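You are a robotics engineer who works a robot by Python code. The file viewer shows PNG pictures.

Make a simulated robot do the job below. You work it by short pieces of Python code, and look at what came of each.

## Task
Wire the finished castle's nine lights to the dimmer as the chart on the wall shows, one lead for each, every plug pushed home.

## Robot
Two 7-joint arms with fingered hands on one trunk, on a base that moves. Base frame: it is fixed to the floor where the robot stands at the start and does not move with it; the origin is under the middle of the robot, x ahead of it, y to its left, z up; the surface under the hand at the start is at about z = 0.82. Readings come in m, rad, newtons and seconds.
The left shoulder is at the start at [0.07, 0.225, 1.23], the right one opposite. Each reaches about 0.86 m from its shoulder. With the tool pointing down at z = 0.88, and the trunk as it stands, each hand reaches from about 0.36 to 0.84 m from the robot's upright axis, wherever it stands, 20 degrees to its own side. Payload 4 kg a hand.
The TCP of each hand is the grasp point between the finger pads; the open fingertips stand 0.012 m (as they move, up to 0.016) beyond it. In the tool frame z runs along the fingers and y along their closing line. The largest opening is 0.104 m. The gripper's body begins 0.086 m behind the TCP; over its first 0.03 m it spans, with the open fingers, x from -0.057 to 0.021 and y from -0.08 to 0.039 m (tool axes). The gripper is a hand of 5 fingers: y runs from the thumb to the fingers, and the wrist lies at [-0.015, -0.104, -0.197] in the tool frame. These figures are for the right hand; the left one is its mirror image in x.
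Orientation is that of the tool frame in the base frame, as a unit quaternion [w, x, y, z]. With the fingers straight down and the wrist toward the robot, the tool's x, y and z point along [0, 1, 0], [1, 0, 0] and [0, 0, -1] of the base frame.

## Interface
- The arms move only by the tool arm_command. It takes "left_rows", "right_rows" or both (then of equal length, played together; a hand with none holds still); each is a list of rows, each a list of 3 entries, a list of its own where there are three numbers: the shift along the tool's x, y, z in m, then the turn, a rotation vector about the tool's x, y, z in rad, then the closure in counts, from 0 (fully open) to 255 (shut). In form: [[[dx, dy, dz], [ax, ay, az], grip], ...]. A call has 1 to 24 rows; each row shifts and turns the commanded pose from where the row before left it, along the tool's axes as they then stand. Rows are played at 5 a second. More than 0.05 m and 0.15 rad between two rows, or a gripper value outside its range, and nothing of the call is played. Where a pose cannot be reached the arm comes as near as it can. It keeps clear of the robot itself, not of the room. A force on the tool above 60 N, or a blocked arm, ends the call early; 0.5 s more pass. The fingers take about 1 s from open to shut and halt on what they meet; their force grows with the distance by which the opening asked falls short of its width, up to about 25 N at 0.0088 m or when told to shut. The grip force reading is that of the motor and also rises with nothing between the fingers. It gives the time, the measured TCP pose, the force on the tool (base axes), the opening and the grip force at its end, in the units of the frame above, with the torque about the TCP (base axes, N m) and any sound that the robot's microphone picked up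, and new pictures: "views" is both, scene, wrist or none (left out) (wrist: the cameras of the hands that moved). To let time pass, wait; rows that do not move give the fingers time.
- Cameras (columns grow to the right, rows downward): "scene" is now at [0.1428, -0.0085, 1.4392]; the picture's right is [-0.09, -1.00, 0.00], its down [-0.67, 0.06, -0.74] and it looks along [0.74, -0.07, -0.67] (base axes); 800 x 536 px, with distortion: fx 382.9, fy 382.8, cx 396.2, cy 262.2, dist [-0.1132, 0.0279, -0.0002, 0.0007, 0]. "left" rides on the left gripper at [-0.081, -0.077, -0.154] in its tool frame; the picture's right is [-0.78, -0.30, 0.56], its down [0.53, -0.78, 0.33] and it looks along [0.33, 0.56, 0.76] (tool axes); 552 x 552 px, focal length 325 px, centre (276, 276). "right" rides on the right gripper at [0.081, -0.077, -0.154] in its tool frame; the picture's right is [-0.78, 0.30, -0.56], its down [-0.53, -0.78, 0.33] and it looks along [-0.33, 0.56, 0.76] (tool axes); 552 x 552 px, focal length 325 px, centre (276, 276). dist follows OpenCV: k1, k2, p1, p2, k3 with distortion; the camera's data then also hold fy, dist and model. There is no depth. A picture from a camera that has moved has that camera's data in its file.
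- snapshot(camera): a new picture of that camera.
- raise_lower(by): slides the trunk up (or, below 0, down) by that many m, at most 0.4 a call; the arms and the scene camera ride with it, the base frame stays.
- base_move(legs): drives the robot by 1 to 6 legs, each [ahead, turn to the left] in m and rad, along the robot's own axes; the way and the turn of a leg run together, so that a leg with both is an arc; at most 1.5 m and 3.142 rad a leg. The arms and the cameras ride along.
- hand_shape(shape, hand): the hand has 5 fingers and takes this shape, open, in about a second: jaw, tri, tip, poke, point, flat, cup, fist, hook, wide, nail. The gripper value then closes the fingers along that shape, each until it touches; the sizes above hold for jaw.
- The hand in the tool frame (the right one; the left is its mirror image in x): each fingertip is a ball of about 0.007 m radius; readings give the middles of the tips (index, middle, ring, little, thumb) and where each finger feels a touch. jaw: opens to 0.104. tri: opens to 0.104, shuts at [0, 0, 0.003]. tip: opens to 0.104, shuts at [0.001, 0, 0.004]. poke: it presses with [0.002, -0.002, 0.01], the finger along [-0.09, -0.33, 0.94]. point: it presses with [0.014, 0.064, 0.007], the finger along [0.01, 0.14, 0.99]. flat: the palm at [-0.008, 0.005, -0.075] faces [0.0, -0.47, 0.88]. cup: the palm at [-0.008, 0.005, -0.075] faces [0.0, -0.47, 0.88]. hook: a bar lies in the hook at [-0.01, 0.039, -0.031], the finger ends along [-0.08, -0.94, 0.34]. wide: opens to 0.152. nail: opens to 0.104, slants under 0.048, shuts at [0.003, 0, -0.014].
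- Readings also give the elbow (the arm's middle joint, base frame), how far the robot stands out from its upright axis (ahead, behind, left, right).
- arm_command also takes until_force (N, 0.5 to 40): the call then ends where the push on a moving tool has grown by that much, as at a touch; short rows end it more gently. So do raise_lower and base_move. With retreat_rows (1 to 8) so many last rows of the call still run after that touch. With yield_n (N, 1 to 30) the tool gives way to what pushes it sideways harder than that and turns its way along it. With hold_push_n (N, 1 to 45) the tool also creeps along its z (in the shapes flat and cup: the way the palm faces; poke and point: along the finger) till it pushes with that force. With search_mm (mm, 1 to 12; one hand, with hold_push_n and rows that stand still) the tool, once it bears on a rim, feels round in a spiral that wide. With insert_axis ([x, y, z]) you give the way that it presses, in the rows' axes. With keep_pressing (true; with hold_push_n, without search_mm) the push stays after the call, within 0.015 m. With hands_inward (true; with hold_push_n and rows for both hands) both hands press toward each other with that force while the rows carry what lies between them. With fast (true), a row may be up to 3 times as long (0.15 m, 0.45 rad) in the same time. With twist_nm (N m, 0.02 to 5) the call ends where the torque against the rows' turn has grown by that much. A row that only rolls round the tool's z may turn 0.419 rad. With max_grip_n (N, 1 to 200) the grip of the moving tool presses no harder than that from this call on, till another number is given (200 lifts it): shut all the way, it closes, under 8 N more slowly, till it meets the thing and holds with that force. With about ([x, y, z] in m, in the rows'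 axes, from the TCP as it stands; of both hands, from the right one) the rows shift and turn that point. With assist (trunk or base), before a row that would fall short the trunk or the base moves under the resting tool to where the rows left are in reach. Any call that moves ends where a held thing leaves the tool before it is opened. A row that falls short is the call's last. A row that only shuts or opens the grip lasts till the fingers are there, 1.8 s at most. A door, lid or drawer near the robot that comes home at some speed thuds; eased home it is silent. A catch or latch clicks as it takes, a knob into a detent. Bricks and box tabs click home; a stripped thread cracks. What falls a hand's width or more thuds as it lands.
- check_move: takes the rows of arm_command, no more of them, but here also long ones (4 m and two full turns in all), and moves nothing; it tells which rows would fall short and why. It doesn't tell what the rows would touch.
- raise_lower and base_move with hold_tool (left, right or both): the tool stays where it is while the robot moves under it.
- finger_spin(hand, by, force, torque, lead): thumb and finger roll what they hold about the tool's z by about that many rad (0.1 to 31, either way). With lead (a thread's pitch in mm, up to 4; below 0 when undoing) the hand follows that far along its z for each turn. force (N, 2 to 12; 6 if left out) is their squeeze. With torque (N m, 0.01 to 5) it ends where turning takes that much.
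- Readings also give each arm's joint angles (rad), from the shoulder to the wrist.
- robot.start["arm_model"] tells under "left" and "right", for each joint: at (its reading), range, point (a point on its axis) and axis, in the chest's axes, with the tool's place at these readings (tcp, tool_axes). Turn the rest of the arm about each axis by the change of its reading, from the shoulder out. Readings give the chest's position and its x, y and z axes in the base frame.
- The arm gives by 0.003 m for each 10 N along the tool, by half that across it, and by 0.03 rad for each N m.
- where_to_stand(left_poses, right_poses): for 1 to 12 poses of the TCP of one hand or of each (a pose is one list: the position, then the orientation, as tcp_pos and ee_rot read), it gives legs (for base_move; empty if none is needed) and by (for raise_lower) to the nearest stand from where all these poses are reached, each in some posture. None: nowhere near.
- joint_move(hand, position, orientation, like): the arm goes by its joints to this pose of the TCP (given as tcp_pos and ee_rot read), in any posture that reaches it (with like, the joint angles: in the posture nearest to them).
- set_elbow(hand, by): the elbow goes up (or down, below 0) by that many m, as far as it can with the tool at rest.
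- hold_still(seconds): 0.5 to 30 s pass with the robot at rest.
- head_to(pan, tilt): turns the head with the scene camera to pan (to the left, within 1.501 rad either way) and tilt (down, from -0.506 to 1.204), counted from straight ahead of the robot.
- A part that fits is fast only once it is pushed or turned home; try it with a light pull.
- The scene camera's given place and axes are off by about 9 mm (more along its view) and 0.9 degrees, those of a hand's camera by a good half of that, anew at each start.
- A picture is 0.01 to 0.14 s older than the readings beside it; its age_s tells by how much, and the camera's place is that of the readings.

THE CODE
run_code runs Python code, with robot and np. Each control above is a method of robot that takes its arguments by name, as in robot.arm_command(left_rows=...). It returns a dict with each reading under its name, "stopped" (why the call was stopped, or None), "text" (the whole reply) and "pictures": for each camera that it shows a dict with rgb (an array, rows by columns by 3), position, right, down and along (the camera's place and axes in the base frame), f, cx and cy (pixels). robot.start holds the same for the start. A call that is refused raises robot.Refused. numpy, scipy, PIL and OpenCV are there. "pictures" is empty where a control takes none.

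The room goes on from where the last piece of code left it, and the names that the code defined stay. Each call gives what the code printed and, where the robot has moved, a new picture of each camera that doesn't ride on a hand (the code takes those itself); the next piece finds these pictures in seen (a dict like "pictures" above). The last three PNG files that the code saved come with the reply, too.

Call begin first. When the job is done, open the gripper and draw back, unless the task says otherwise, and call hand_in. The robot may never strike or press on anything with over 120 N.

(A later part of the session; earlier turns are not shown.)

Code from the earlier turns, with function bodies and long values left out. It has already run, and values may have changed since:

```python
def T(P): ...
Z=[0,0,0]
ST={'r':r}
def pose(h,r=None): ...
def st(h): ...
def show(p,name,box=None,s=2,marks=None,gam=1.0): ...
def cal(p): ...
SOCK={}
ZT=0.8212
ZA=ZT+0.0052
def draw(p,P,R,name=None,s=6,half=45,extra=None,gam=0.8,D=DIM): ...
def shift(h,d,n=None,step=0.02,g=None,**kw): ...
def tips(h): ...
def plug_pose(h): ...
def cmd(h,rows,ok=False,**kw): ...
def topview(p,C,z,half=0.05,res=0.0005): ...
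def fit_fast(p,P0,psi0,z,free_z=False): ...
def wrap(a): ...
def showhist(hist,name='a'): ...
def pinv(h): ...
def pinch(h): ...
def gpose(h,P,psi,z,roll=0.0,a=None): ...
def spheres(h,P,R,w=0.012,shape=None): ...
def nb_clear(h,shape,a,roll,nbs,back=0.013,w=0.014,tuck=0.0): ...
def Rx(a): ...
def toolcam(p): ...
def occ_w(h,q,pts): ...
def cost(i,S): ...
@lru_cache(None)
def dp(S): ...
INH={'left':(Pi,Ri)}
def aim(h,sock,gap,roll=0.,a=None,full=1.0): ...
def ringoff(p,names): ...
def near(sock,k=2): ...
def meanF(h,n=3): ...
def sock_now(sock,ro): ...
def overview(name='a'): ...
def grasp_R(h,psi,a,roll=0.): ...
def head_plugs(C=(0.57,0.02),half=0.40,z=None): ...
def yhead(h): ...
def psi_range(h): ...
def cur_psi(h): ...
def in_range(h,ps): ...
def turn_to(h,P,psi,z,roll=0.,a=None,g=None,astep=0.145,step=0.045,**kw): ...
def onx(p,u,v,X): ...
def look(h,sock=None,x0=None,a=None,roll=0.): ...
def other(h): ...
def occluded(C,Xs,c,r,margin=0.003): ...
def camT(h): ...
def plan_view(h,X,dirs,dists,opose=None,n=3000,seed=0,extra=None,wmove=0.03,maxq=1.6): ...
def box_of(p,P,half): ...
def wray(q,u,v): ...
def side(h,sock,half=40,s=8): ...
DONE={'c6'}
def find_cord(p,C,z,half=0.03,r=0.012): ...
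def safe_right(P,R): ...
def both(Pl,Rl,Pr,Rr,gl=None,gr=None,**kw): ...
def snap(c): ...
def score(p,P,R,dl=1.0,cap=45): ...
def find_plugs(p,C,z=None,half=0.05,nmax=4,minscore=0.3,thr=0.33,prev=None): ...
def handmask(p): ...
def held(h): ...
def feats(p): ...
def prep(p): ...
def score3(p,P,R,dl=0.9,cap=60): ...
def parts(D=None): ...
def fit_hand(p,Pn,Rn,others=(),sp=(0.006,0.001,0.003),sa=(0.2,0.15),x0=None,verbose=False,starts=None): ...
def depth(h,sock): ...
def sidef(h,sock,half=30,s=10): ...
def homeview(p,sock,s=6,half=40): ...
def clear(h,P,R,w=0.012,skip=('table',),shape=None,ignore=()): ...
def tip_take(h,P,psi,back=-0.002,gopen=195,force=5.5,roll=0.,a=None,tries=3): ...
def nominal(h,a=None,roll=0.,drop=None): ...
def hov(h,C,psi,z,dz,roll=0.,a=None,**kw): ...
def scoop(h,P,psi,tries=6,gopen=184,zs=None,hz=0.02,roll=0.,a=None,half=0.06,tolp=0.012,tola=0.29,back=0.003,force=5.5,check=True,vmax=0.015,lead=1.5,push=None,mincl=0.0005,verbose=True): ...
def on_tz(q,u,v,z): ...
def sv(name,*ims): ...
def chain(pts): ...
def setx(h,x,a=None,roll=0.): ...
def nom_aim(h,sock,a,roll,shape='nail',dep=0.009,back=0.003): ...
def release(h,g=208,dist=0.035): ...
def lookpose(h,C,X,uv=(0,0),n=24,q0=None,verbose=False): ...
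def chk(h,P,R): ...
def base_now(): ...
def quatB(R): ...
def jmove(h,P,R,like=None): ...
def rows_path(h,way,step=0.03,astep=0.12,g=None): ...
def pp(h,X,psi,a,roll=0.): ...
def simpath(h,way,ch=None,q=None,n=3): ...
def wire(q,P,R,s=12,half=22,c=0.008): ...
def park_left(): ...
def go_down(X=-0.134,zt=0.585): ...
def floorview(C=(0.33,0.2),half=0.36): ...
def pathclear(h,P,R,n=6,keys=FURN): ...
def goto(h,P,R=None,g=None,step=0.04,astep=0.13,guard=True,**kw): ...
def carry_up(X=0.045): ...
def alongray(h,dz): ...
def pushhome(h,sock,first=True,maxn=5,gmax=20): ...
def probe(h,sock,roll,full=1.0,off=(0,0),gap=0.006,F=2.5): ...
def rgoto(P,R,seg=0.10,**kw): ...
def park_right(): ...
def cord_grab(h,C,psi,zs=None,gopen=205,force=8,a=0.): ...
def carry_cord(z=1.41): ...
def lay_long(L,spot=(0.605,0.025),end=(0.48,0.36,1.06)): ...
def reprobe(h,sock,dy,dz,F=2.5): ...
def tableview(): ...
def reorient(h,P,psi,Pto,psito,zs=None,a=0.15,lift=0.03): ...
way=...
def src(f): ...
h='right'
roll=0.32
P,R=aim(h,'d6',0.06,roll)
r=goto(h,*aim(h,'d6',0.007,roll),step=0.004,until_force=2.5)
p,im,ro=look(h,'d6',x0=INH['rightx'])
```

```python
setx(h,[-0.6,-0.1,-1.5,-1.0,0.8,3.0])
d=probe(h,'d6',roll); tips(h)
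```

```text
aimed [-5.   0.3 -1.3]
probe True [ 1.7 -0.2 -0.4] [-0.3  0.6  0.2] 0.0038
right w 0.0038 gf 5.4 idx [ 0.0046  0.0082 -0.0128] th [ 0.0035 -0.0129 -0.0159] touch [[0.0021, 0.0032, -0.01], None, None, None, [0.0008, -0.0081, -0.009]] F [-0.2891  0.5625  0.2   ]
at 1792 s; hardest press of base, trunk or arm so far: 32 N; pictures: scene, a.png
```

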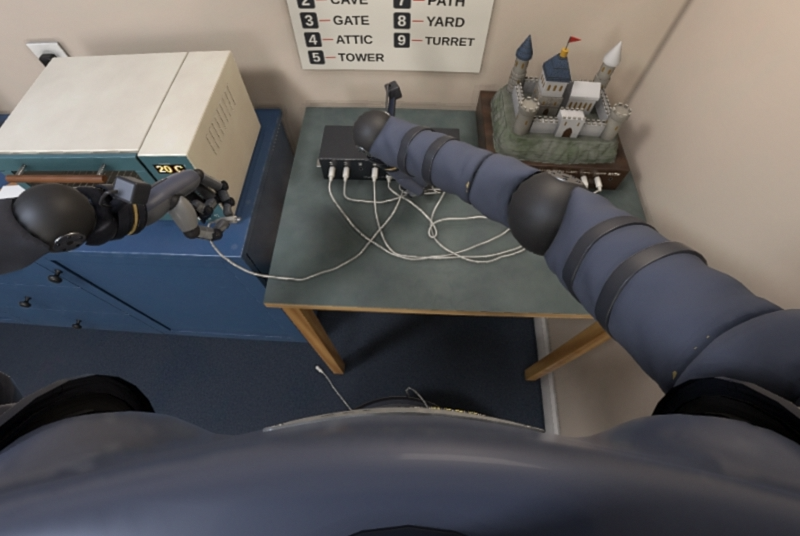

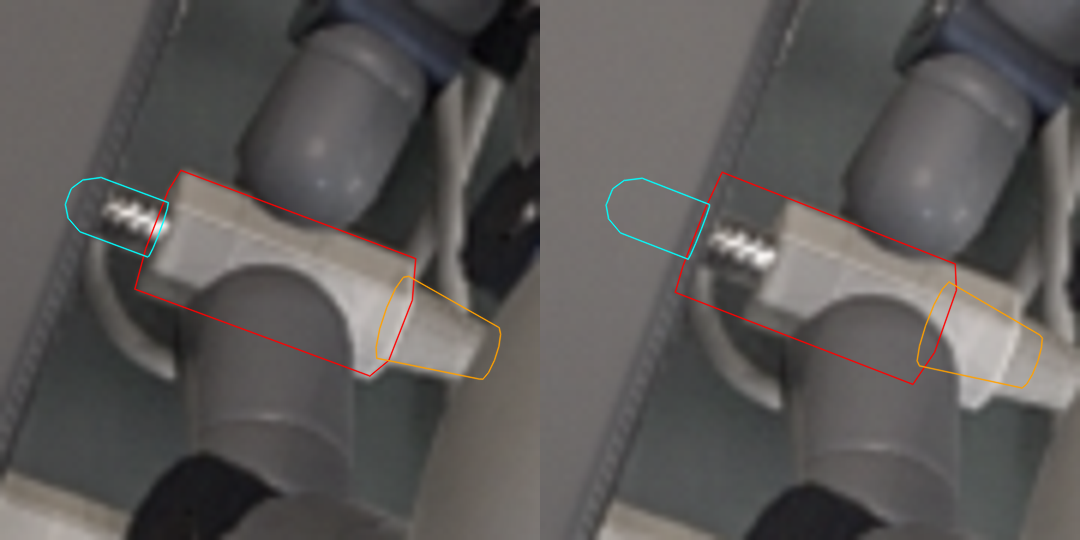

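```python
r=shift(h,[0.005,0,0],n=7,until_force=5,max_grip_n=12,ok=True); print(r['stopped'],r.get('heard'),depth(h,'d6').round(1),T(r[h+'_wrist_force']).round(1)); tips(h)
p=cal(snap(h)); q=toolcam(p); sv('a',draw(q,*INH[h],s=6,half=45),homeview(p,'d6',half=45))
```

```text
None None [ 4.5 -0.9 -1.4] [-5.2  0.1  0.1]
right w 0.0028 gf 12.1 idx [ 0.0036  0.0068 -0.0128] th [ 0.001  -0.0125 -0.0151] touch [[0.0014, 0.0016, -0.0086], None, None, None, [0.0019, -0.0087, -0.0099]] F [-5.1776  0.1122  0.1   ]
at 1798 s; hardest press of base, trunk or arm so far: 32 N; pictures: scene, a.png
```

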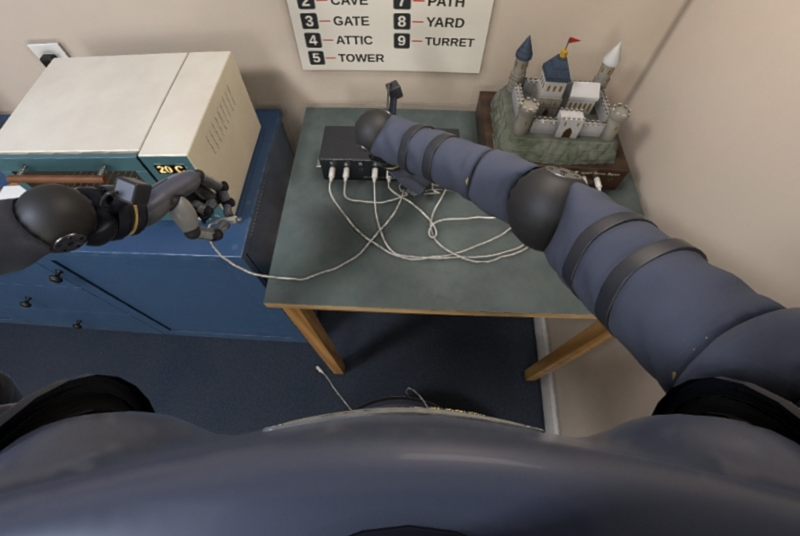

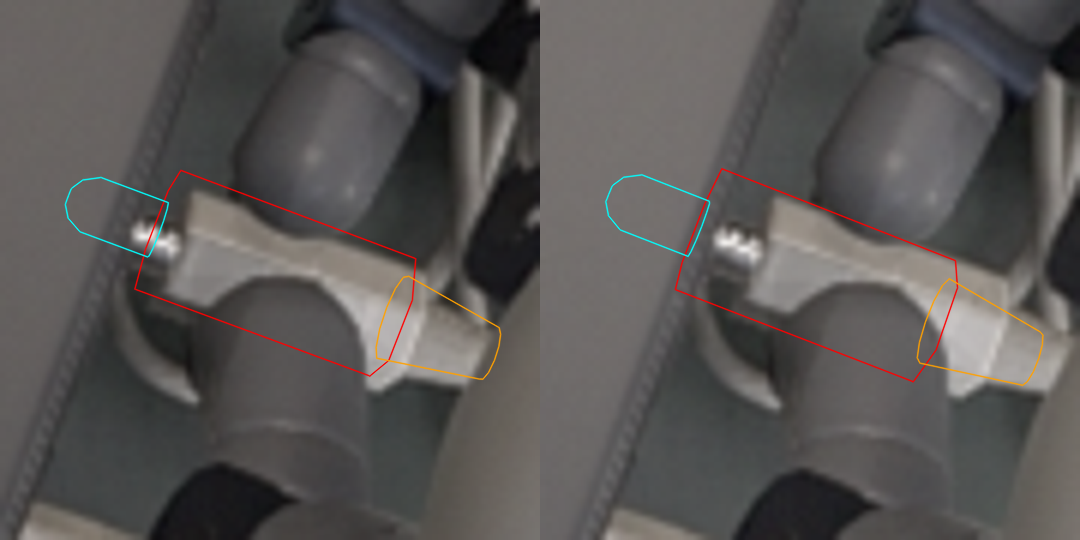

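```python
ok=pushhome(h,'d6',first=False,maxn=2); print(ok); tips(h)
p=cal(snap(h)); q=toolcam(p); sv('a',homeview(p,'d6',half=45),show(p,None,(150,170,400,420),2.2))
```

```text
0 False None [-10.3   0.    1.2] [ 5.6 -1.1 -1.4] 0.0021
1 False None [-11.6  -0.6   5.3] [11.7  0.3 -0.6] 0.0023
False
right w 0.0023 gf 20.2 idx [ 0.0036  0.0068 -0.0128] th [ 0.0017 -0.0118 -0.0159] touch [[0.0, 0.003, -0.0075], None, None, None, [0.0, -0.0084, -0.0087]] F [-11.6474  -0.5819   5.3   ]
at 1804 s; hardest press of base, trunk or arm so far: 32 N; pictures: scene, a.png
```

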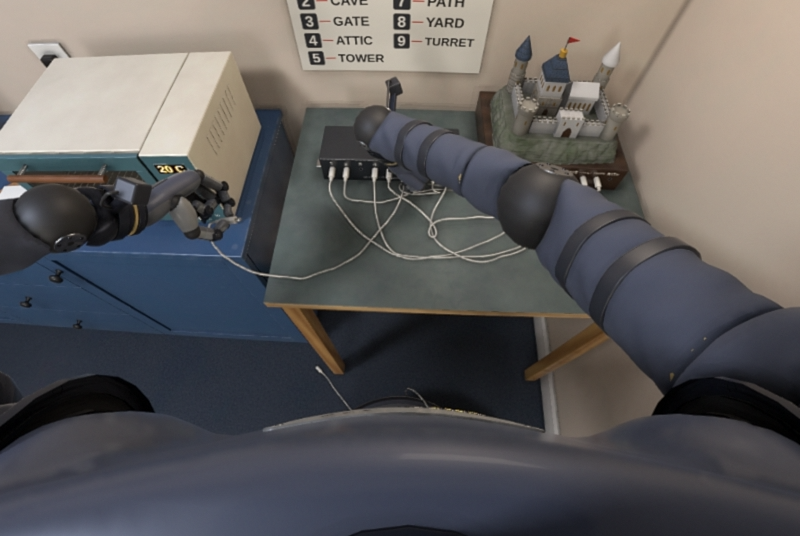

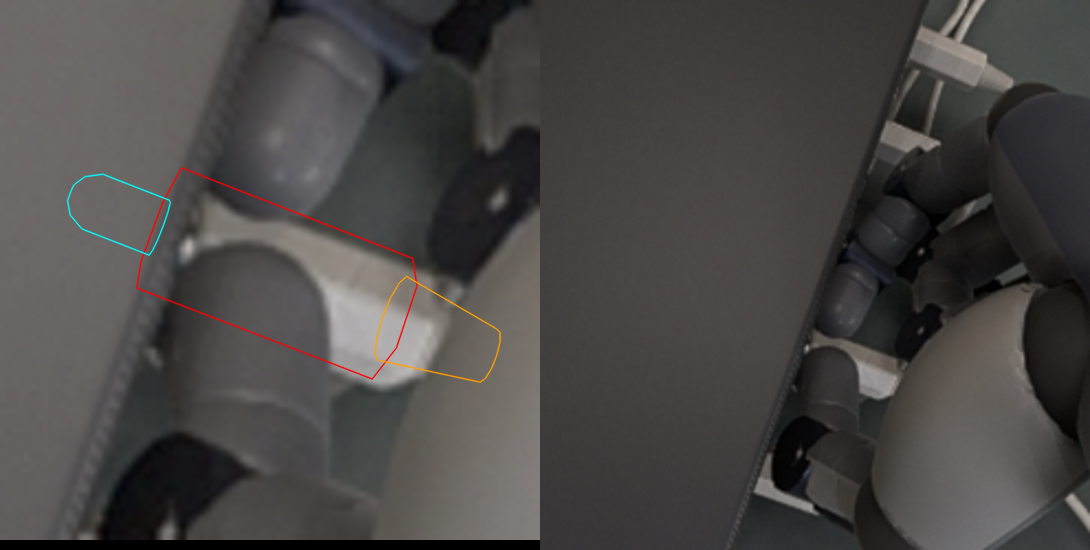

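```python
r=shift(h,[-0.004,0,0],n=4,ok=True); tips(h); print(depth(h,'d6').round(1))
cmd(h,[[Z,Z,222]],ok=True); tips(h)
p=cal(snap(h)); a1=homeview(p,'d6',half=45)
r=shift(h,[-0.009,0,0],n=5,until_force=4,ok=True); print(r['stopped']); tips(h); print(depth(h,'d6').round(1), pinch(h)-SOCK['d6'])
p=cal(snap(h)); sv('a',a1,homeview(p,'d6',half=45))
```

```text
right w 0.0023 gf 20.0 idx [ 0.0037  0.006  -0.0137] th [ 0.0037 -0.0141 -0.0141] touch [[-0.0003, 0.0019, -0.0078], None, None, None, [0.0013, -0.0093, -0.0081]] F [-1.4899 -0.8368  3.6   ]
[12.1  0.2 -0.5]
right w 0.0147 gf 0.2 idx [ 0.0033  0.0116 -0.0127] th [ 0.0031 -0.0193 -0.0152] touch [[0.0017, 0.0501, -0.0316], None, None, None, [0.0103, -0.0185, -0.0122]] F [-1.5739  0.3644 -0.2   ]
None
right w 0.0133 gf 0.0 idx [ 0.0026  0.0138 -0.0126] th [ 0.0031 -0.0142 -0.015 ] touch [[0.0042, 0.0518, -0.0316], None, None, None, [-0.0004, -0.0089, -0.0085]] F [-0.3043  0.6613  0.7   ]
[ 3.9  0.5 -1. ] [-0.0162 -0.003   0.0037]
at 1812 s; hardest press of base, trunk or arm so far: 32 N; pictures: scene, a.png
```

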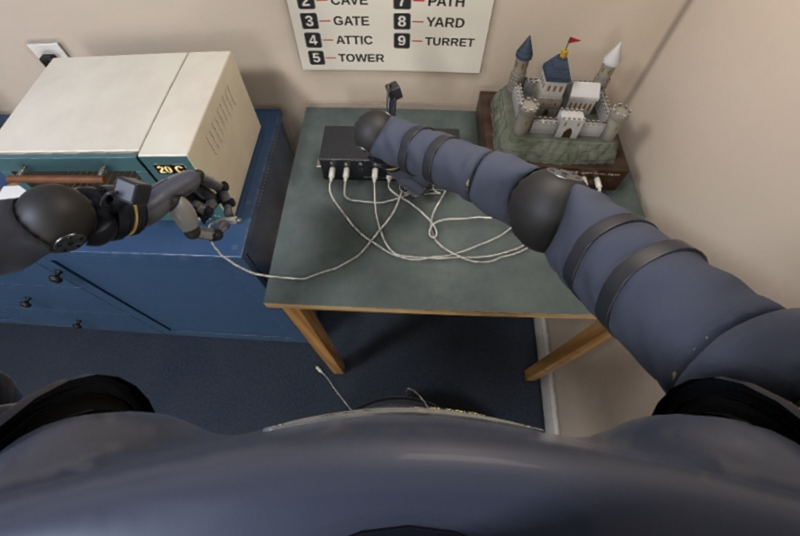

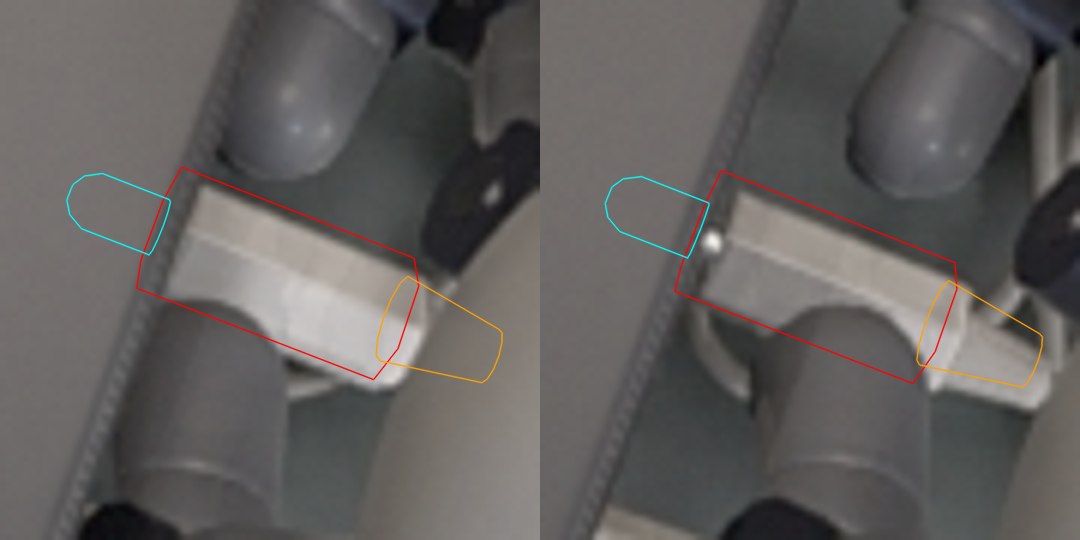

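```python
r=shift(h,[-0.0035,0,-0.0005],n=3,until_force=4,ok=True); print(pinch(h)-SOCK['d6'])
cmd(h,[[Z,Z,255]],max_grip_n=16,ok=True); tips(h)
for k in range(3):
    r=shift(h,[0.004,0,0],n=6,until_force=7,max_grip_n=22,ok=True); F=T(r[h+'_wrist_force']); print(k,bool(r['stopped']),r.get('heard'),F.round(1),(pinch(h)-SOCK['d6']).round(4)); tips(h)
    if (r.get('heard') and 'snap' in r['heard']) or F[0]<-15: break
p=cal(snap(h)); sv('a',homeview(p,'d6',half=45),show(p,None,(150,170,400,420),2.2))
```

```text
[-0.0208 -0.0046  0.0024]
right w 0.004 gf 16.5 idx [ 0.0038  0.0081 -0.013 ] th [ 0.0023 -0.0142 -0.0147] touch [[0.0011, 0.003, -0.0083], None, None, None, [0.0044, -0.0087, -0.0081]] F [1.7176 1.9849 1.9   ]
0 False None [-4.2  3.  -0.2] [-0.0209 -0.0019  0.0021]
right w 0.0029 gf 21.7 idx [ 0.0038  0.0081 -0.013 ] th [ 0.0025 -0.0142 -0.0141] touch [[-0.0003, 0.0014, -0.0085], None, None, None, [0.0042, -0.0094, -0.0084]] F [-4.2054  2.9941 -0.2   ]
1 False snap [-7.7  2.1  1.3] [-0.0167 -0.0022  0.0014]
right w 0.0029 gf 21.7 idx [ 0.0038  0.007  -0.0129] th [ 0.0009 -0.0134 -0.015 ] touch [[0.0004, 0.0014, -0.008], None, None, None, [0.004, -0.0094, -0.0087]] F [-7.7177  2.1489  1.3   ]
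at 1821 s; hardest press of base, trunk or arm so far: 32 N; pictures: scene, a.png
```

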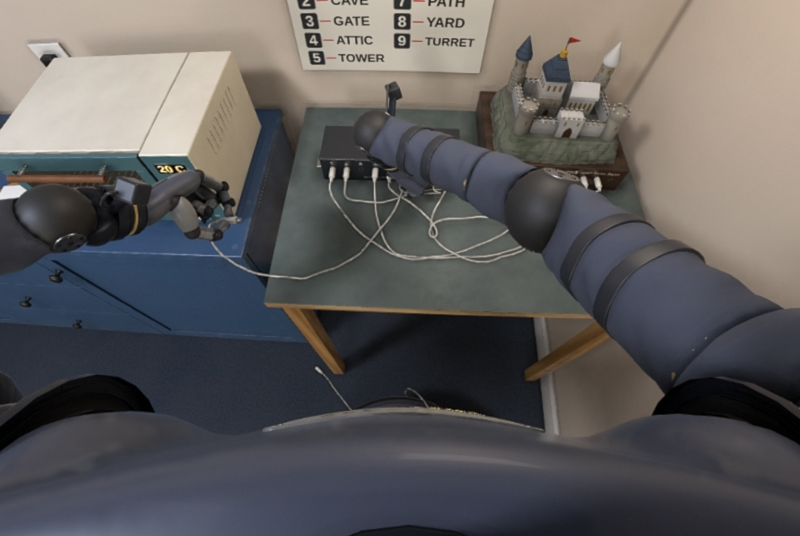

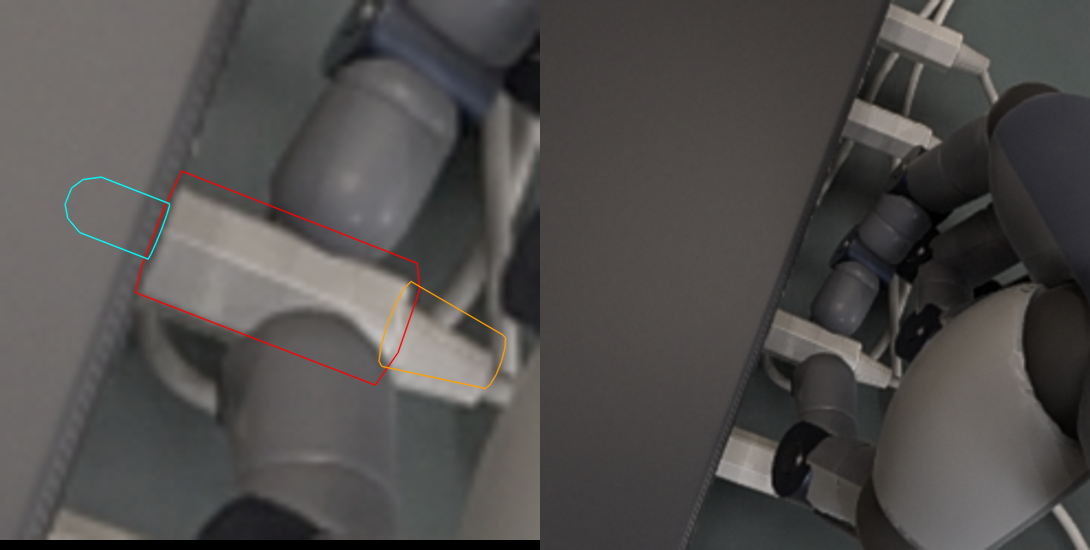

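```python
r=shift(h,[0.003,0,0],n=4,until_force=6,max_grip_n=22,ok=True); print('after',T(r[h+'_wrist_force']).round(1))
r=shift(h,[-0.004,0,0],n=3,ok=True); tips(h)
cmd(h,[[Z,Z,214]],ok=True); tips(h)
R0=pose(h)[1]
r=shift(h,-R0[:,2]*0.012+[-0.008,0,0],n=4,until_force=5,ok=True); print(r['stopped']); tips(h)
r=shift(h,-R0[:,2]*0.03+[-0.005,0,0],n=3,ok=True); tips(h)
DONE.add('d6')
p=cal(snap(h)); sv('a',homeview(p,'d6',half=45),show(p,None,None,1))
```

```text
after [-9.9  2.3  1.8]
right w 0.0033 gf 22.0 idx [ 0.0038  0.007  -0.0129] th [ 0.0009 -0.0134 -0.015 ] touch [[-0.0003, 0.0021, -0.008], None, None, None, [0.0038, -0.0094, -0.01]] F [-4.616   3.0319  2.3   ]
right w 0.0177 gf 0.2 idx [ 0.0033  0.0163 -0.0138] th [ 0.0017 -0.0162 -0.0149] touch [[0.004, 0.0525, -0.033], None, None, None, None] F [-0.563   1.0262  0.8   ]
None
right w 0.0169 gf 0.1 idx [ 0.0033  0.0163 -0.0138] th [ 0.0029 -0.0161 -0.0153] touch None F [-0.2813 -0.1446  0.8   ]
right w 0.0169 gf 0.1 idx [ 0.0033  0.0163 -0.0138] th [ 0.0029 -0.0161 -0.0153] touch None F [ 0.2739 -0.4637 -0.6   ]
at 1831 s; hardest press of base, trunk or arm so far: 32 N; pictures: scene, a.png
```

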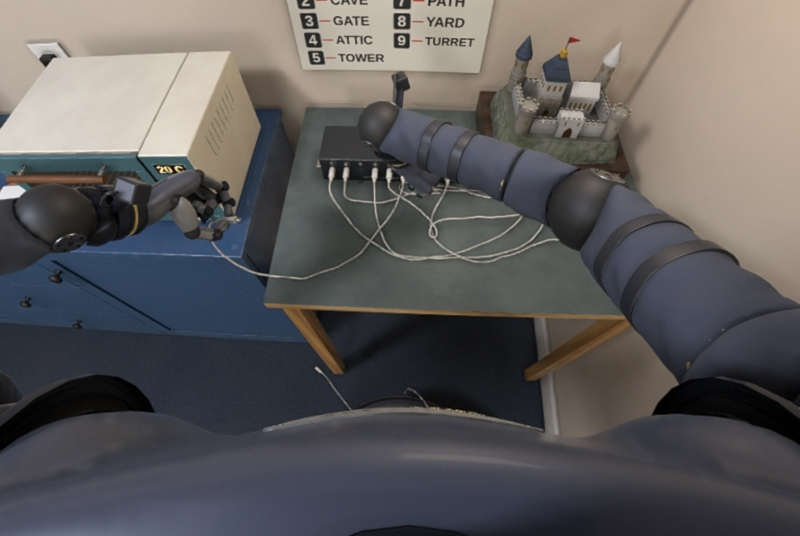

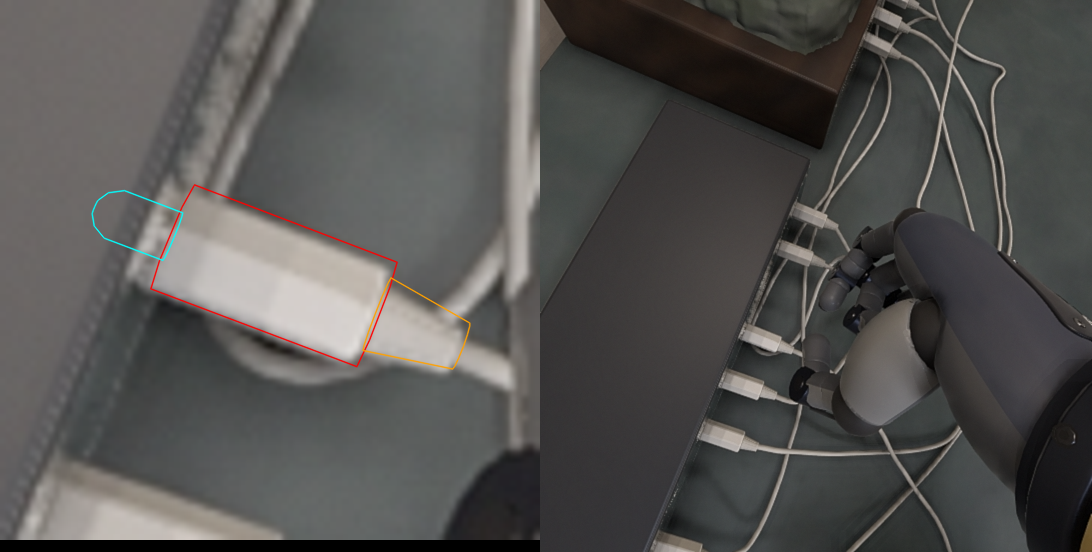

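```python
shift(h,[-0.02,0,0.04],n=2)
rgoto(*gpose('right',(0.53,-0.17),0.5,0.99,0,0.3),seg=0.15,g=184,step=0.045,astep=0.145); st('right')
p,im,ro=look('left',None); tips('left')
for roll in (0.4,0.5,0.7):
    P,R=aim('left','c2',-0.009,roll); print(roll,chk('left',P,R)[:400],clear('left',P,R,0.006))
sv('a',im,tableview())
```

```text
elbow [ 0.3549 -0.2901  1.1947] -> [ 0.2653 -0.2144  1.0469]
elbow [ 0.2653 -0.2144  1.0469] -> [ 0.218  -0.1068  0.9999]
right P [ 0.5281 -0.1719  0.975 ] F [ 0.7371  1.1255 -0.2   ] w 0.0285 gf 0.2 elb [ 0.153  -0.1951  1.0085] q [-0.009, 0.372, -0.045, 2.203, -0.161, -1.691, 1.304] t 1842.8
in hand [ 3.2  0.3 -0.6 -1.8  0.3  0.9] score 0.54 Pi [-0.0039 -0.0023 -0.0088]
left w 0.0045 gf 6.2 idx [-0.0041  0.008  -0.0126] th [-0.0027 -0.0138 -0.0145] touch [[-0.0011, 0.003, -0.0092], None, None, None, [-0.0012, -0.0086, -0.009]] F [-0.2286  1.4825  0.2   ]
0.4 left hand would fall short: row 3 (row 3: the arm would meet the robot's body; short by 0.11 m and 0.297 rad; no clear posture reaches the last pose from here; with assist the robot looks for a place from which the rows are in reach)
left fingertips at the last pose, as now bent (base frame): [[0.672, -0.167, 0.86], [0.648, -0.157, 0.899], [0.63, -0.156, 0.902], [0.617, -0.154, 0.903], [0.668, -0. (0.0044, 'c3', 2)
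0.5 left hand would fall short: row 3 (row 3: the arm would meet the robot's body; short by 0.1 m and 0.279 rad; no clear posture reaches the last pose from here; with assist the robot looks for a place from which the rows are in reach)
left fingertips at the last pose, as now bent (base frame): [[0.672, -0.167, 0.859], [0.649, -0.153, 0.897], [0.63, -0.152, 0.9], [0.618, -0.15, 0.902], [0.668, -0.184 (0.0067, 'base', 3)
0.7 left hand would fall short: row 3 (row 3: the arm would meet the robot's body; short by 0.08 m and 0.227 rad; no clear posture reaches the last pose from here; it does with the base 0.1 m ahead and 0.0 to the left and the trunk moved by -0.3; with assist the robot looks for a place from which the rows are in reach)
left fingertips at the last pose, as now bent (base frame): [[0.672, -0.167, 0.856] (0.0071, 'base', 2)
at 1845 s; hardest press of base, trunk or arm so far: 32 N; pictures: scene, a.png
```

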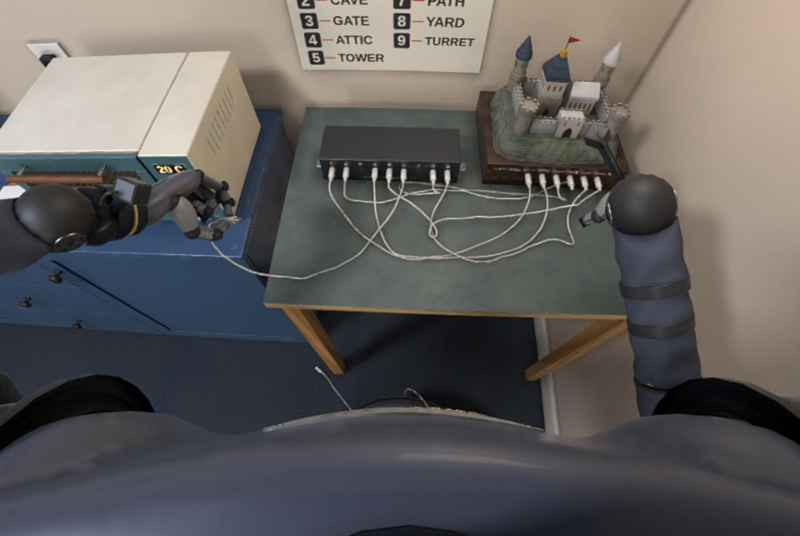

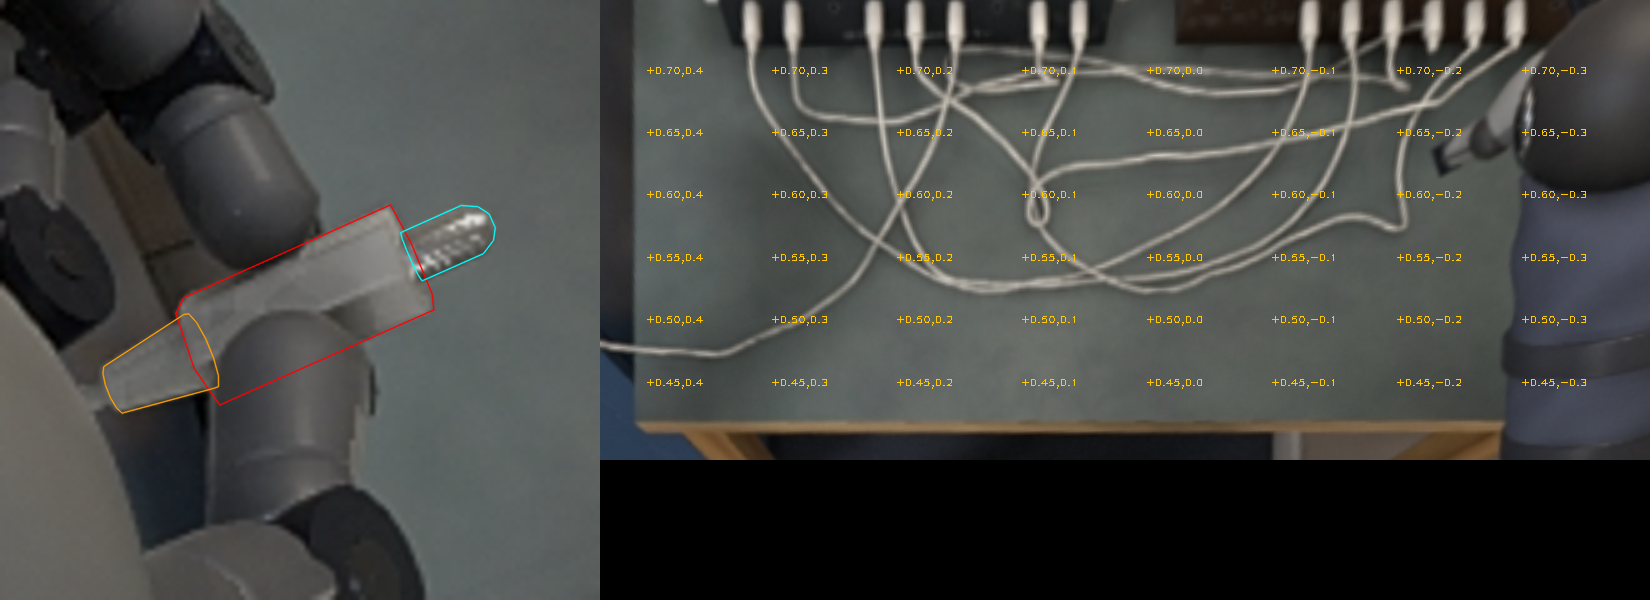

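```python
h='left'
way=[pp(h,(0.47,0.22,0.97),-60,0.45),pp(h,(0.51,0.06,0.89),-15,0.4),pp(h,(0.575,0.025,0.85),5,0.4),pp(h,(0.58,0.025,0.836),5,0.4)]
P0,R0=pose(h); rows=rows_path(h,way,0.3,0.6); t=robot.check_move(left_rows=rows)['text']; print(t[:300])
if t.startswith('every'):
    cmd(h,rows_path(h,way[:3],0.025,0.11)); tips(h); print(pinch(h))
    p,im,ro=look(h,None,x0=INH['leftx']); print(plug_pose(h)[0],plug_pose(h)[1][:,0]); sv('a',im,show(p,None,None,1))
```

```text
left hand would fall short: row 4, 5 (row 4: the arm would meet the robot's body; short by 0.074 m and 0.297 rad; no clear posture reaches the last pose from here; it does with the tool turned by [-0.489, 0.035, -0.209] rad about the base axes; with assist the robot looks for a place from which the
at 1849 s; hardest press of base, trunk or arm so far: 32 N; pictures: scene
```

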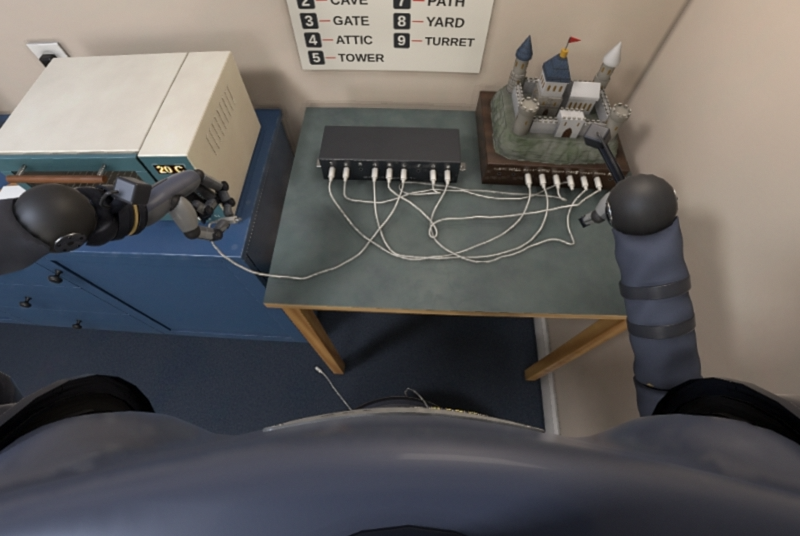

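```python
for X,psi,roll_ in [((0.58,0.025),-15,0),((0.58,0.025),0,0.4),((0.58,0.025),-10,0.3),((0.58,0.165),5,0),((0.58,0.165),-10,0),((0.58,0.165),5,0.3),((0.49,0.12),0,0),((0.49,0.05),-10,0),((0.49,0.12),-10,0)]:
    way=[pp(h,(0.47,0.22,0.97),-60,0.45),pp(h,(X[0]-0.03,X[1]+0.03,0.89),psi-10,0.4,roll_),pp(h,(X[0],X[1],0.836),psi,0.4,roll_)]
    t=robot.check_move(left_rows=rows_path(h,way,0.3,0.6))['text']; print(X,psi,roll_,t[:130])
```

```text
(0.58, 0.025) -15 0 left hand would fall short: row 4 (row 4: the arm would meet the robot's body; short by 0.06 m and 0.157 rad; the last pose is in 
(0.58, 0.025) 0 0.4 left hand would fall short: row 4 (row 4: the arm would meet the robot's body; short by 0.023 m and 0.052 rad; the last pose is in
(0.58, 0.025) -10 0.3 left hand would fall short: row 4 (row 4: the arm would meet the robot's body; short by 0.021 m and 0.052 rad; the last pose is in
(0.58, 0.165) 5 0 every row is in reach
left fingertips at the last pose, as now bent (base frame): [[0.6, 0.084, 0.834], [0.571, 0.076, 0.87], [0.5
(0.58, 0.165) -10 0 every row is in reach
left fingertips at the last pose, as now bent (base frame): [[0.602, 0.083, 0.834], [0.572, 0.083, 0.87], [0
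(0.58, 0.165) 5 0.3 every row is in reach
left fingertips at the last pose, as now bent (base frame): [[0.6, 0.083, 0.832], [0.572, 0.086, 0.869], [0.
(0.49, 0.12) 0 0 left hand would fall short: row 4 (row 4: the arm would meet the robot's body; short by 0.051 m and 0.14 rad; another posture of t
(0.49, 0.05) -10 0 left hand would fall short: row 4 (row 4: the arm would meet the robot's body; short by 0.028 m and 0.07 rad; the last pose is in 
(0.49, 0.12) -10 0 every row is in reach
left fingertips at the last pose, as now bent (base frame): [[0.506, 0.052, 0.834], [0.476, 0.052, 0.87], [0
at 1853 s; hardest press of base, trunk or arm so far: 32 N; pictures: scene
```

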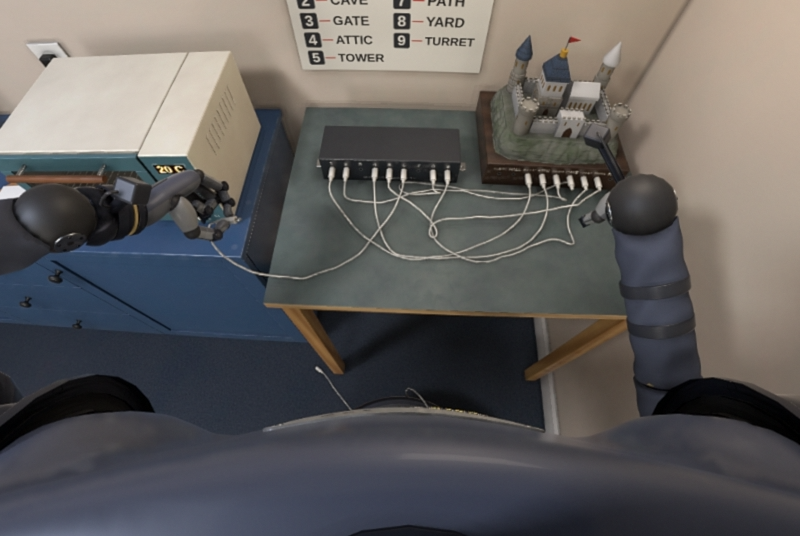

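```python
for psi in (15,10,5):
    way=[pp(h,(0.48,0.26,0.97),-55,0.45),pp(h,(0.535,0.16,0.89),psi-12,0.4),pp(h,(0.575,0.16,0.853),psi,0.4),pp(h,(0.575,0.16,0.833),psi,0.4)]
    t=robot.check_move(left_rows=rows_path(h,way,0.3,0.6))['text']; print(psi,t[:100])
    if t.startswith('every'): break
cmd(h,rows_path(h,way[:3],0.025,0.11)); tips(h); print(pinch(h))
p,im,ro=look(h,None,x0=INH['leftx']); print(plug_pose(h)[0],plug_pose(h)[1][:,0]); sv('a',im,show(p,None,None,1))
```

```text
15 every row is in reach
left fingertips at the last pose, as now bent (base frame): [[0.593, 0.08, 0.8
left w 0.0044 gf 5.6 idx [-0.0041  0.008  -0.0126] th [-0.0027 -0.0138 -0.0145] touch [[-0.0012, 0.0042, -0.0083], None, None, None, [-0.0007, -0.0071, -0.0089]] F [-0.2051 -0.6387 -0.6   ]
[0.5743 0.1599 0.8529]
in hand [ 3.4  0.2 -1.4 -1.4  0.4  1. ] score 0.72 Pi [-0.0038 -0.0024 -0.008 ]
[0.5781 0.1589 0.8475] [0.9581 0.2785 0.0667]
at 1861 s; hardest press of base, trunk or arm so far: 32 N; pictures: scene, a.png
```

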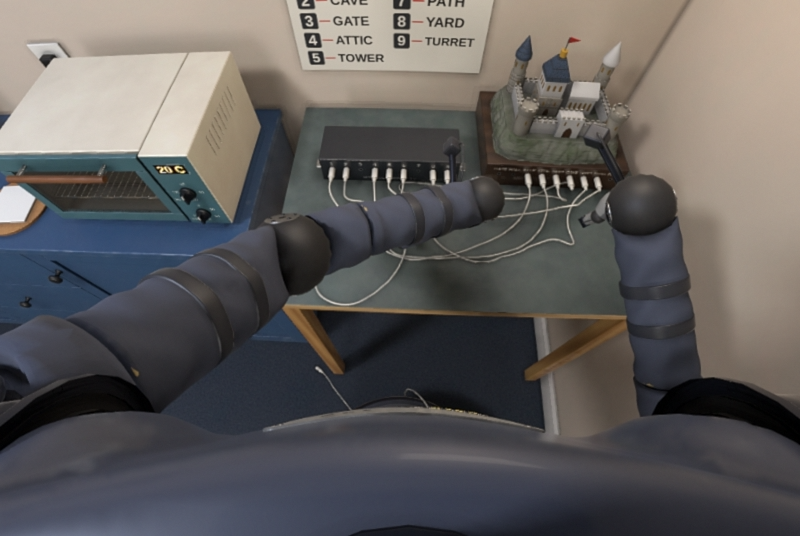

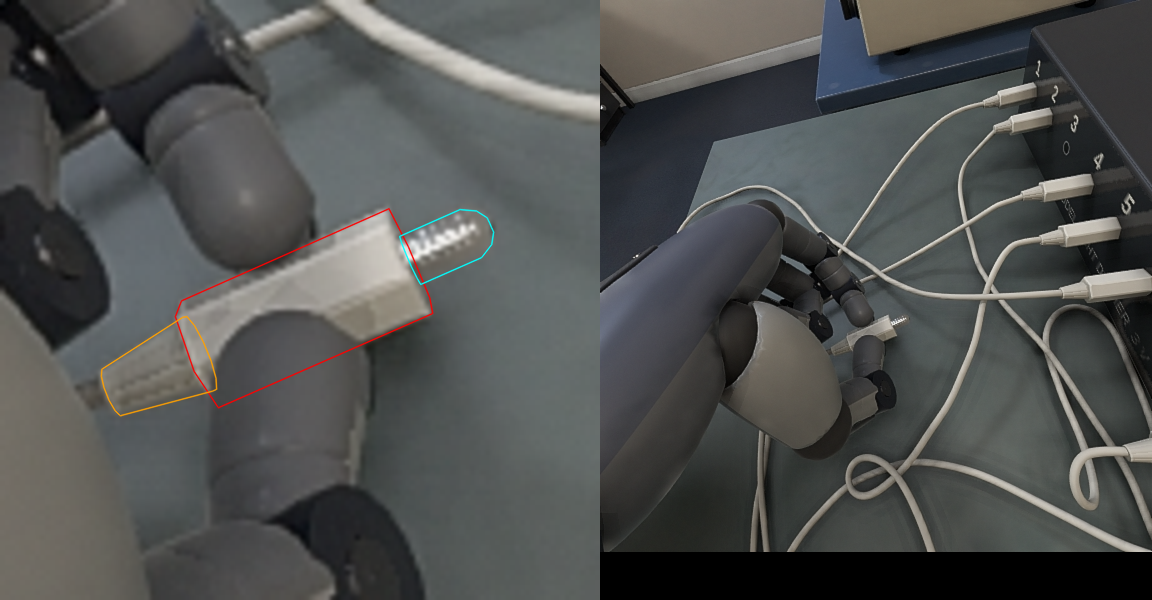

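```python
r=shift(h,[0,0,ZT+0.0075-pinch(h)[2]],n=6,until_force=2.5,ok=True); print(r['stopped'],pinch(h)); 
cmd(h,[[Z,Z,190]]); shift(h,[0,0,0.04],n=3)
p=cal(snap(h)); f=find_plugs(p,np.array([0.58,0.16,ZA]),prev=np.radians(15)); print([(x[0].round(4),np.degrees(x[1]).round(),round(x[2],2)) for x in f])
park_left(); st('left')
sv('a',show(p,None,None,1),tableview())
```

```text
None [0.5728 0.1601 0.8341]
[]
left P [0.4343 0.4686 0.9352] F [-0.3043  0.6613  0.    ] w 0.0279 gf 0.1 elb [0.1299 0.7018 1.2962] q [1.159, 1.524, -1.888, 2.091, 0.733, -0.262, 1.047] t 1871.9
at 1872 s; hardest press of base, trunk or arm so far: 32 N; pictures: scene, a.png
```

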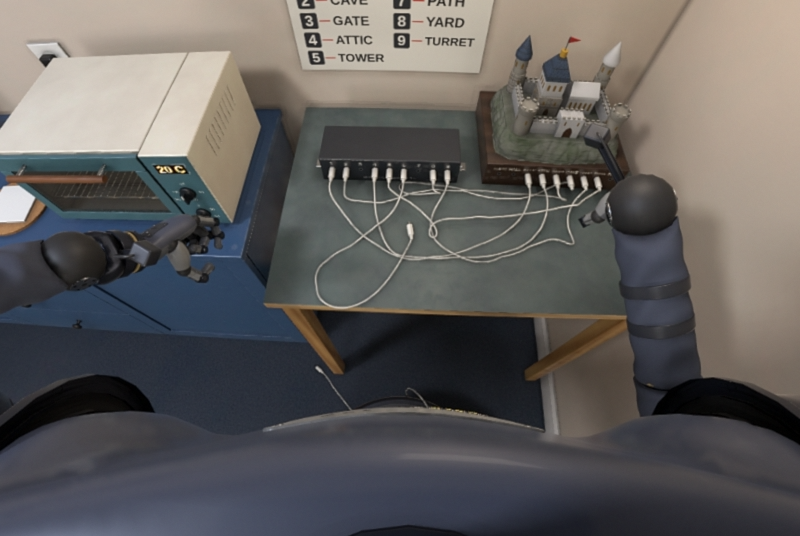

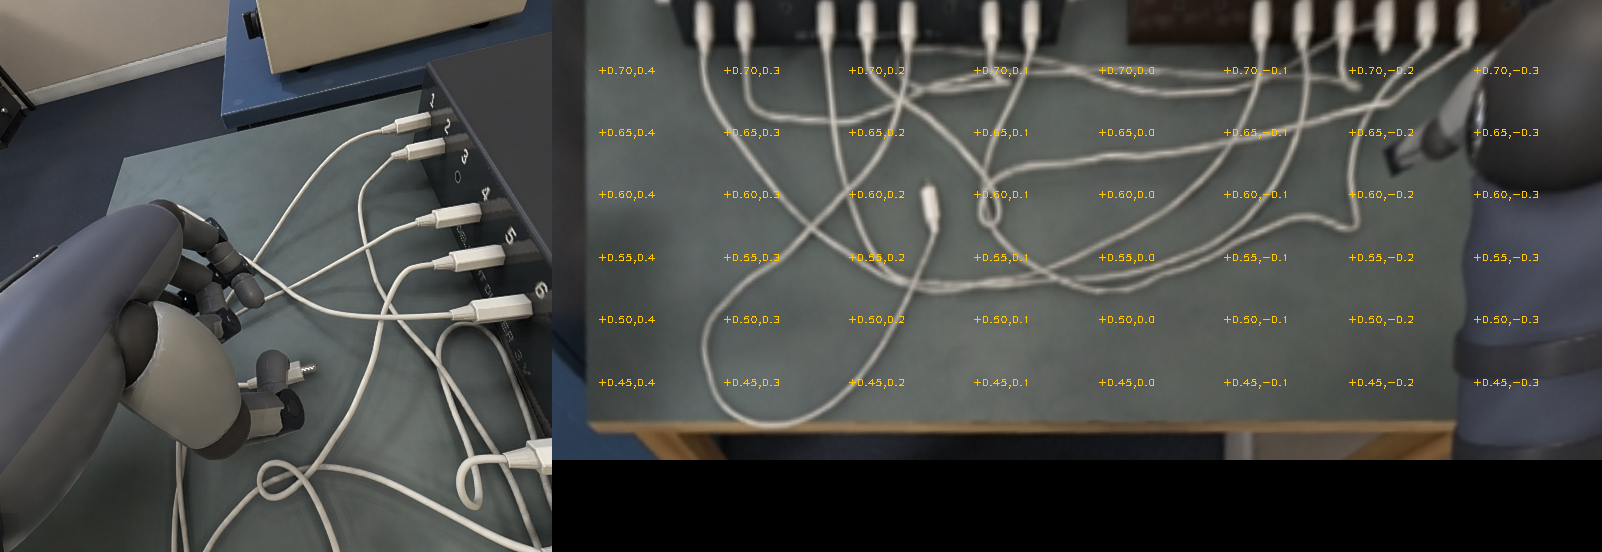

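```python
h='right'
C=np.array([0.582,0.143,ZA]); psi=np.radians(10)
rgoto(*gpose(h,(0.55,0.02),np.radians(20),0.93,0,0.4),seg=0.15,g=184,step=0.045,astep=0.145)
hov(h,C,psi+0.1,ZT+0.008,0.04,g=184)
p=cal(snap(h)); f=find_plugs(p,C,prev=psi); print([(x[0].round(4),np.degrees(x[1]).round(),round(x[2],2)) for x in f])
if f:
    ok,hist=scoop(h,f[0][0],f[0][1],back=0.004); print(ok); tips(h)
    if ok:
        shift(h,[0,0,0.03],n=4); tips(h); p,im,ro=look(h,None); sv('a',im,show(p,None,None,1))
    else: sv('a',show(cal(snap(h)),None,None,1))
else: sv('a',show(p,None,None,1))
```

```text
[(array([0.5728, 0.1441, 0.8264]), np.float64(11.0), np.float64(0.46))]
none seen
1 1882.1 [0.5748 0.1418 0.8264] 8.0 0.66 d 0.0323 ang 0.06 speed 0.0 (0.0219, 'apron', 0)
2 1883.4 [0.5738 0.142  0.8264] 7.0 0.64 d 0.0022 ang 0.0 speed 0.0008 (0.0219, 'apron', 0)
right w 0.0057 gf 5.5 idx [ 0.0046  0.0085 -0.0142] th [ 0.0025 -0.0135 -0.0151] touch [[0.0018, 0.0061, -0.0126], None, None, None, [0.0017, -0.0082, -0.0131]] F [-1.5735 -0.9509  4.5   ]
pinch [0.5696 0.1398 0.8287] 1884.6 1886.8
True
right w 0.0057 gf 5.5 idx [ 0.0046  0.0085 -0.0142] th [ 0.0025 -0.0135 -0.0151] touch [[0.0018, 0.0061, -0.0126], None, None, None, [0.0017, -0.0082, -0.0131]] F [-1.5735 -0.9509  4.5   ]
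right w 0.0054 gf 5.6 idx [ 0.0035  0.0092 -0.0131] th [ 0.0025 -0.0135 -0.0151] touch [[0.0038, 0.0042, -0.013], None, None, None, [0.0023, -0.0084, -0.014]] F [ 0.3722  0.8669 -0.8   ]
in hand [ 2.9  0.1  2.5 -0.8  1.2  3.8] score 0.7 Pi [ 0.0047 -0.002  -0.0118]
at 1888 s; hardest press of base, trunk or arm so far: 32 N; pictures: scene, a.png
```

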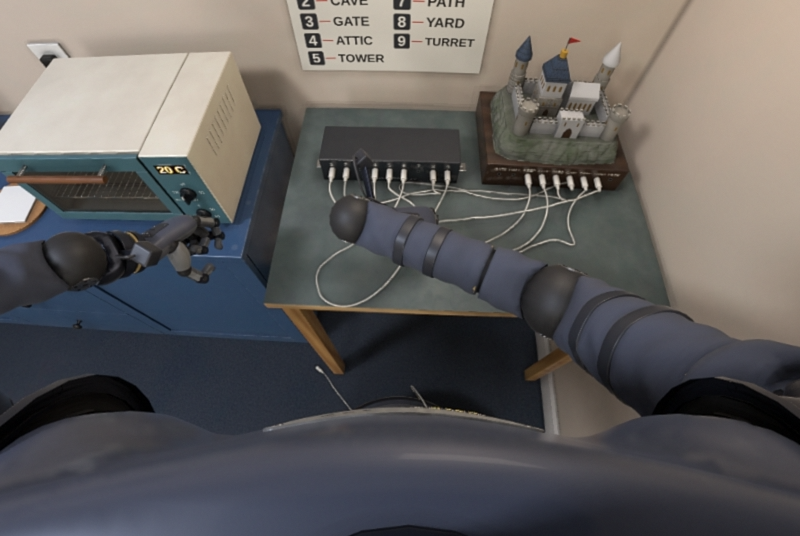

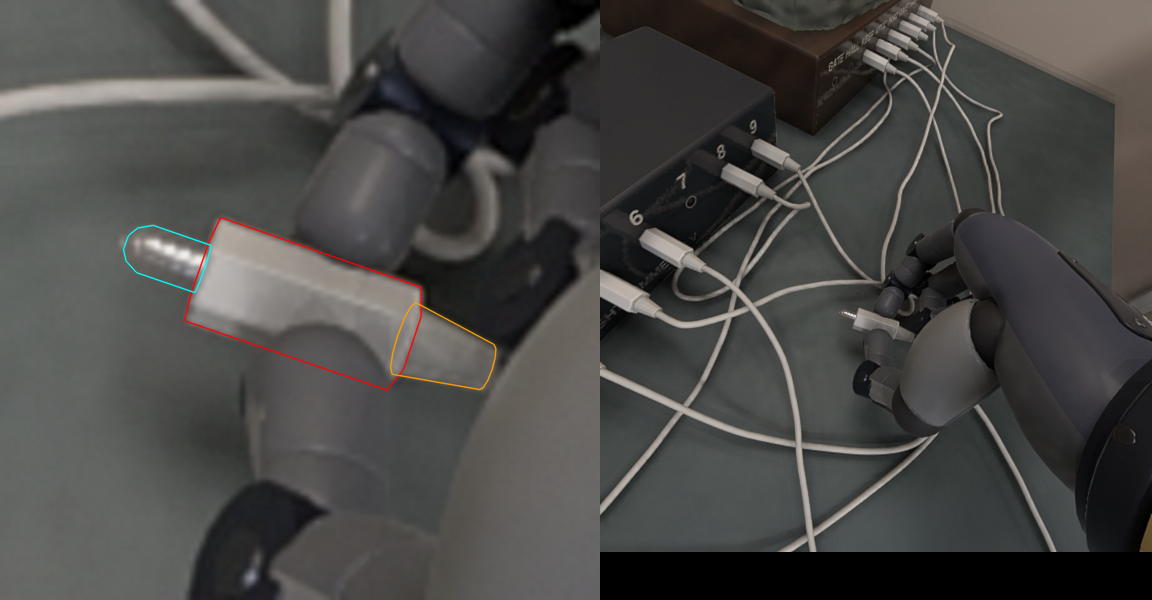

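```python
for roll in (-0.45,-0.5,-0.58,-0.65,-0.7): print(roll,clear(h,*aim(h,'c2',-0.010,roll),0.006),clear(h,*aim(h,'c2',-0.010,roll),0.006,skip=()))
roll=-0.58
P,R=aim(h,'c2',0.05,roll); print(chk(h,P,R)[:100])
rgoto(P+[-0.03,0.02,0.025],R,seg=0.15,step=0.025,astep=0.11); tips(h)
goto(h,*aim(h,'c2',0.04,roll),step=0.015); tips(h)
p,im,ro=look(h,'c2',x0=INH['rightx']); sv('a',im,show(p,None,(120,150,420,450),2))
```

```text
-0.45 (0.0026, 'c3', 14) (0.0026, 'c3', 14)
-0.5 (0.0034, 'base', 3) (0.0034, 'base', 3)
-0.58 (0.0034, 'base', 3) (0.0034, 'base', 3)
-0.65 (0.0034, 'base', 3) (0.0034, 'base', 3)
-0.7 (0.0034, 'base', 3) (0.0034, 'base', 3)
every row is in reach
right fingertips at the last pose, as now bent (base frame): [[0.609, -0.177, 
right w 0.0053 gf 5.9 idx [ 0.0043  0.0082 -0.0131] th [ 0.0025 -0.0135 -0.0151] touch [[0.004, 0.0042, -0.0123], None, None, None, [0.002, -0.0081, -0.0137]] F [ 0.2281 -0.1672  0.5   ]
right w 0.0053 gf 5.3 idx [ 0.0043  0.0082 -0.0131] th [ 0.0025 -0.0135 -0.0151] touch [[0.0035, 0.0043, -0.0129], None, None, None, [0.0017, -0.0079, -0.0139]] F [ 0.6692 -0.4027  0.7   ]
in hand [ 3.3  0.1  3.2 -0.8  1.2  5. ] score 0.6 Pi [ 0.0054 -0.0024 -0.0123]
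at 1897 s; hardest press of base, trunk or arm so far: 32 N; pictures: scene, a.png
```

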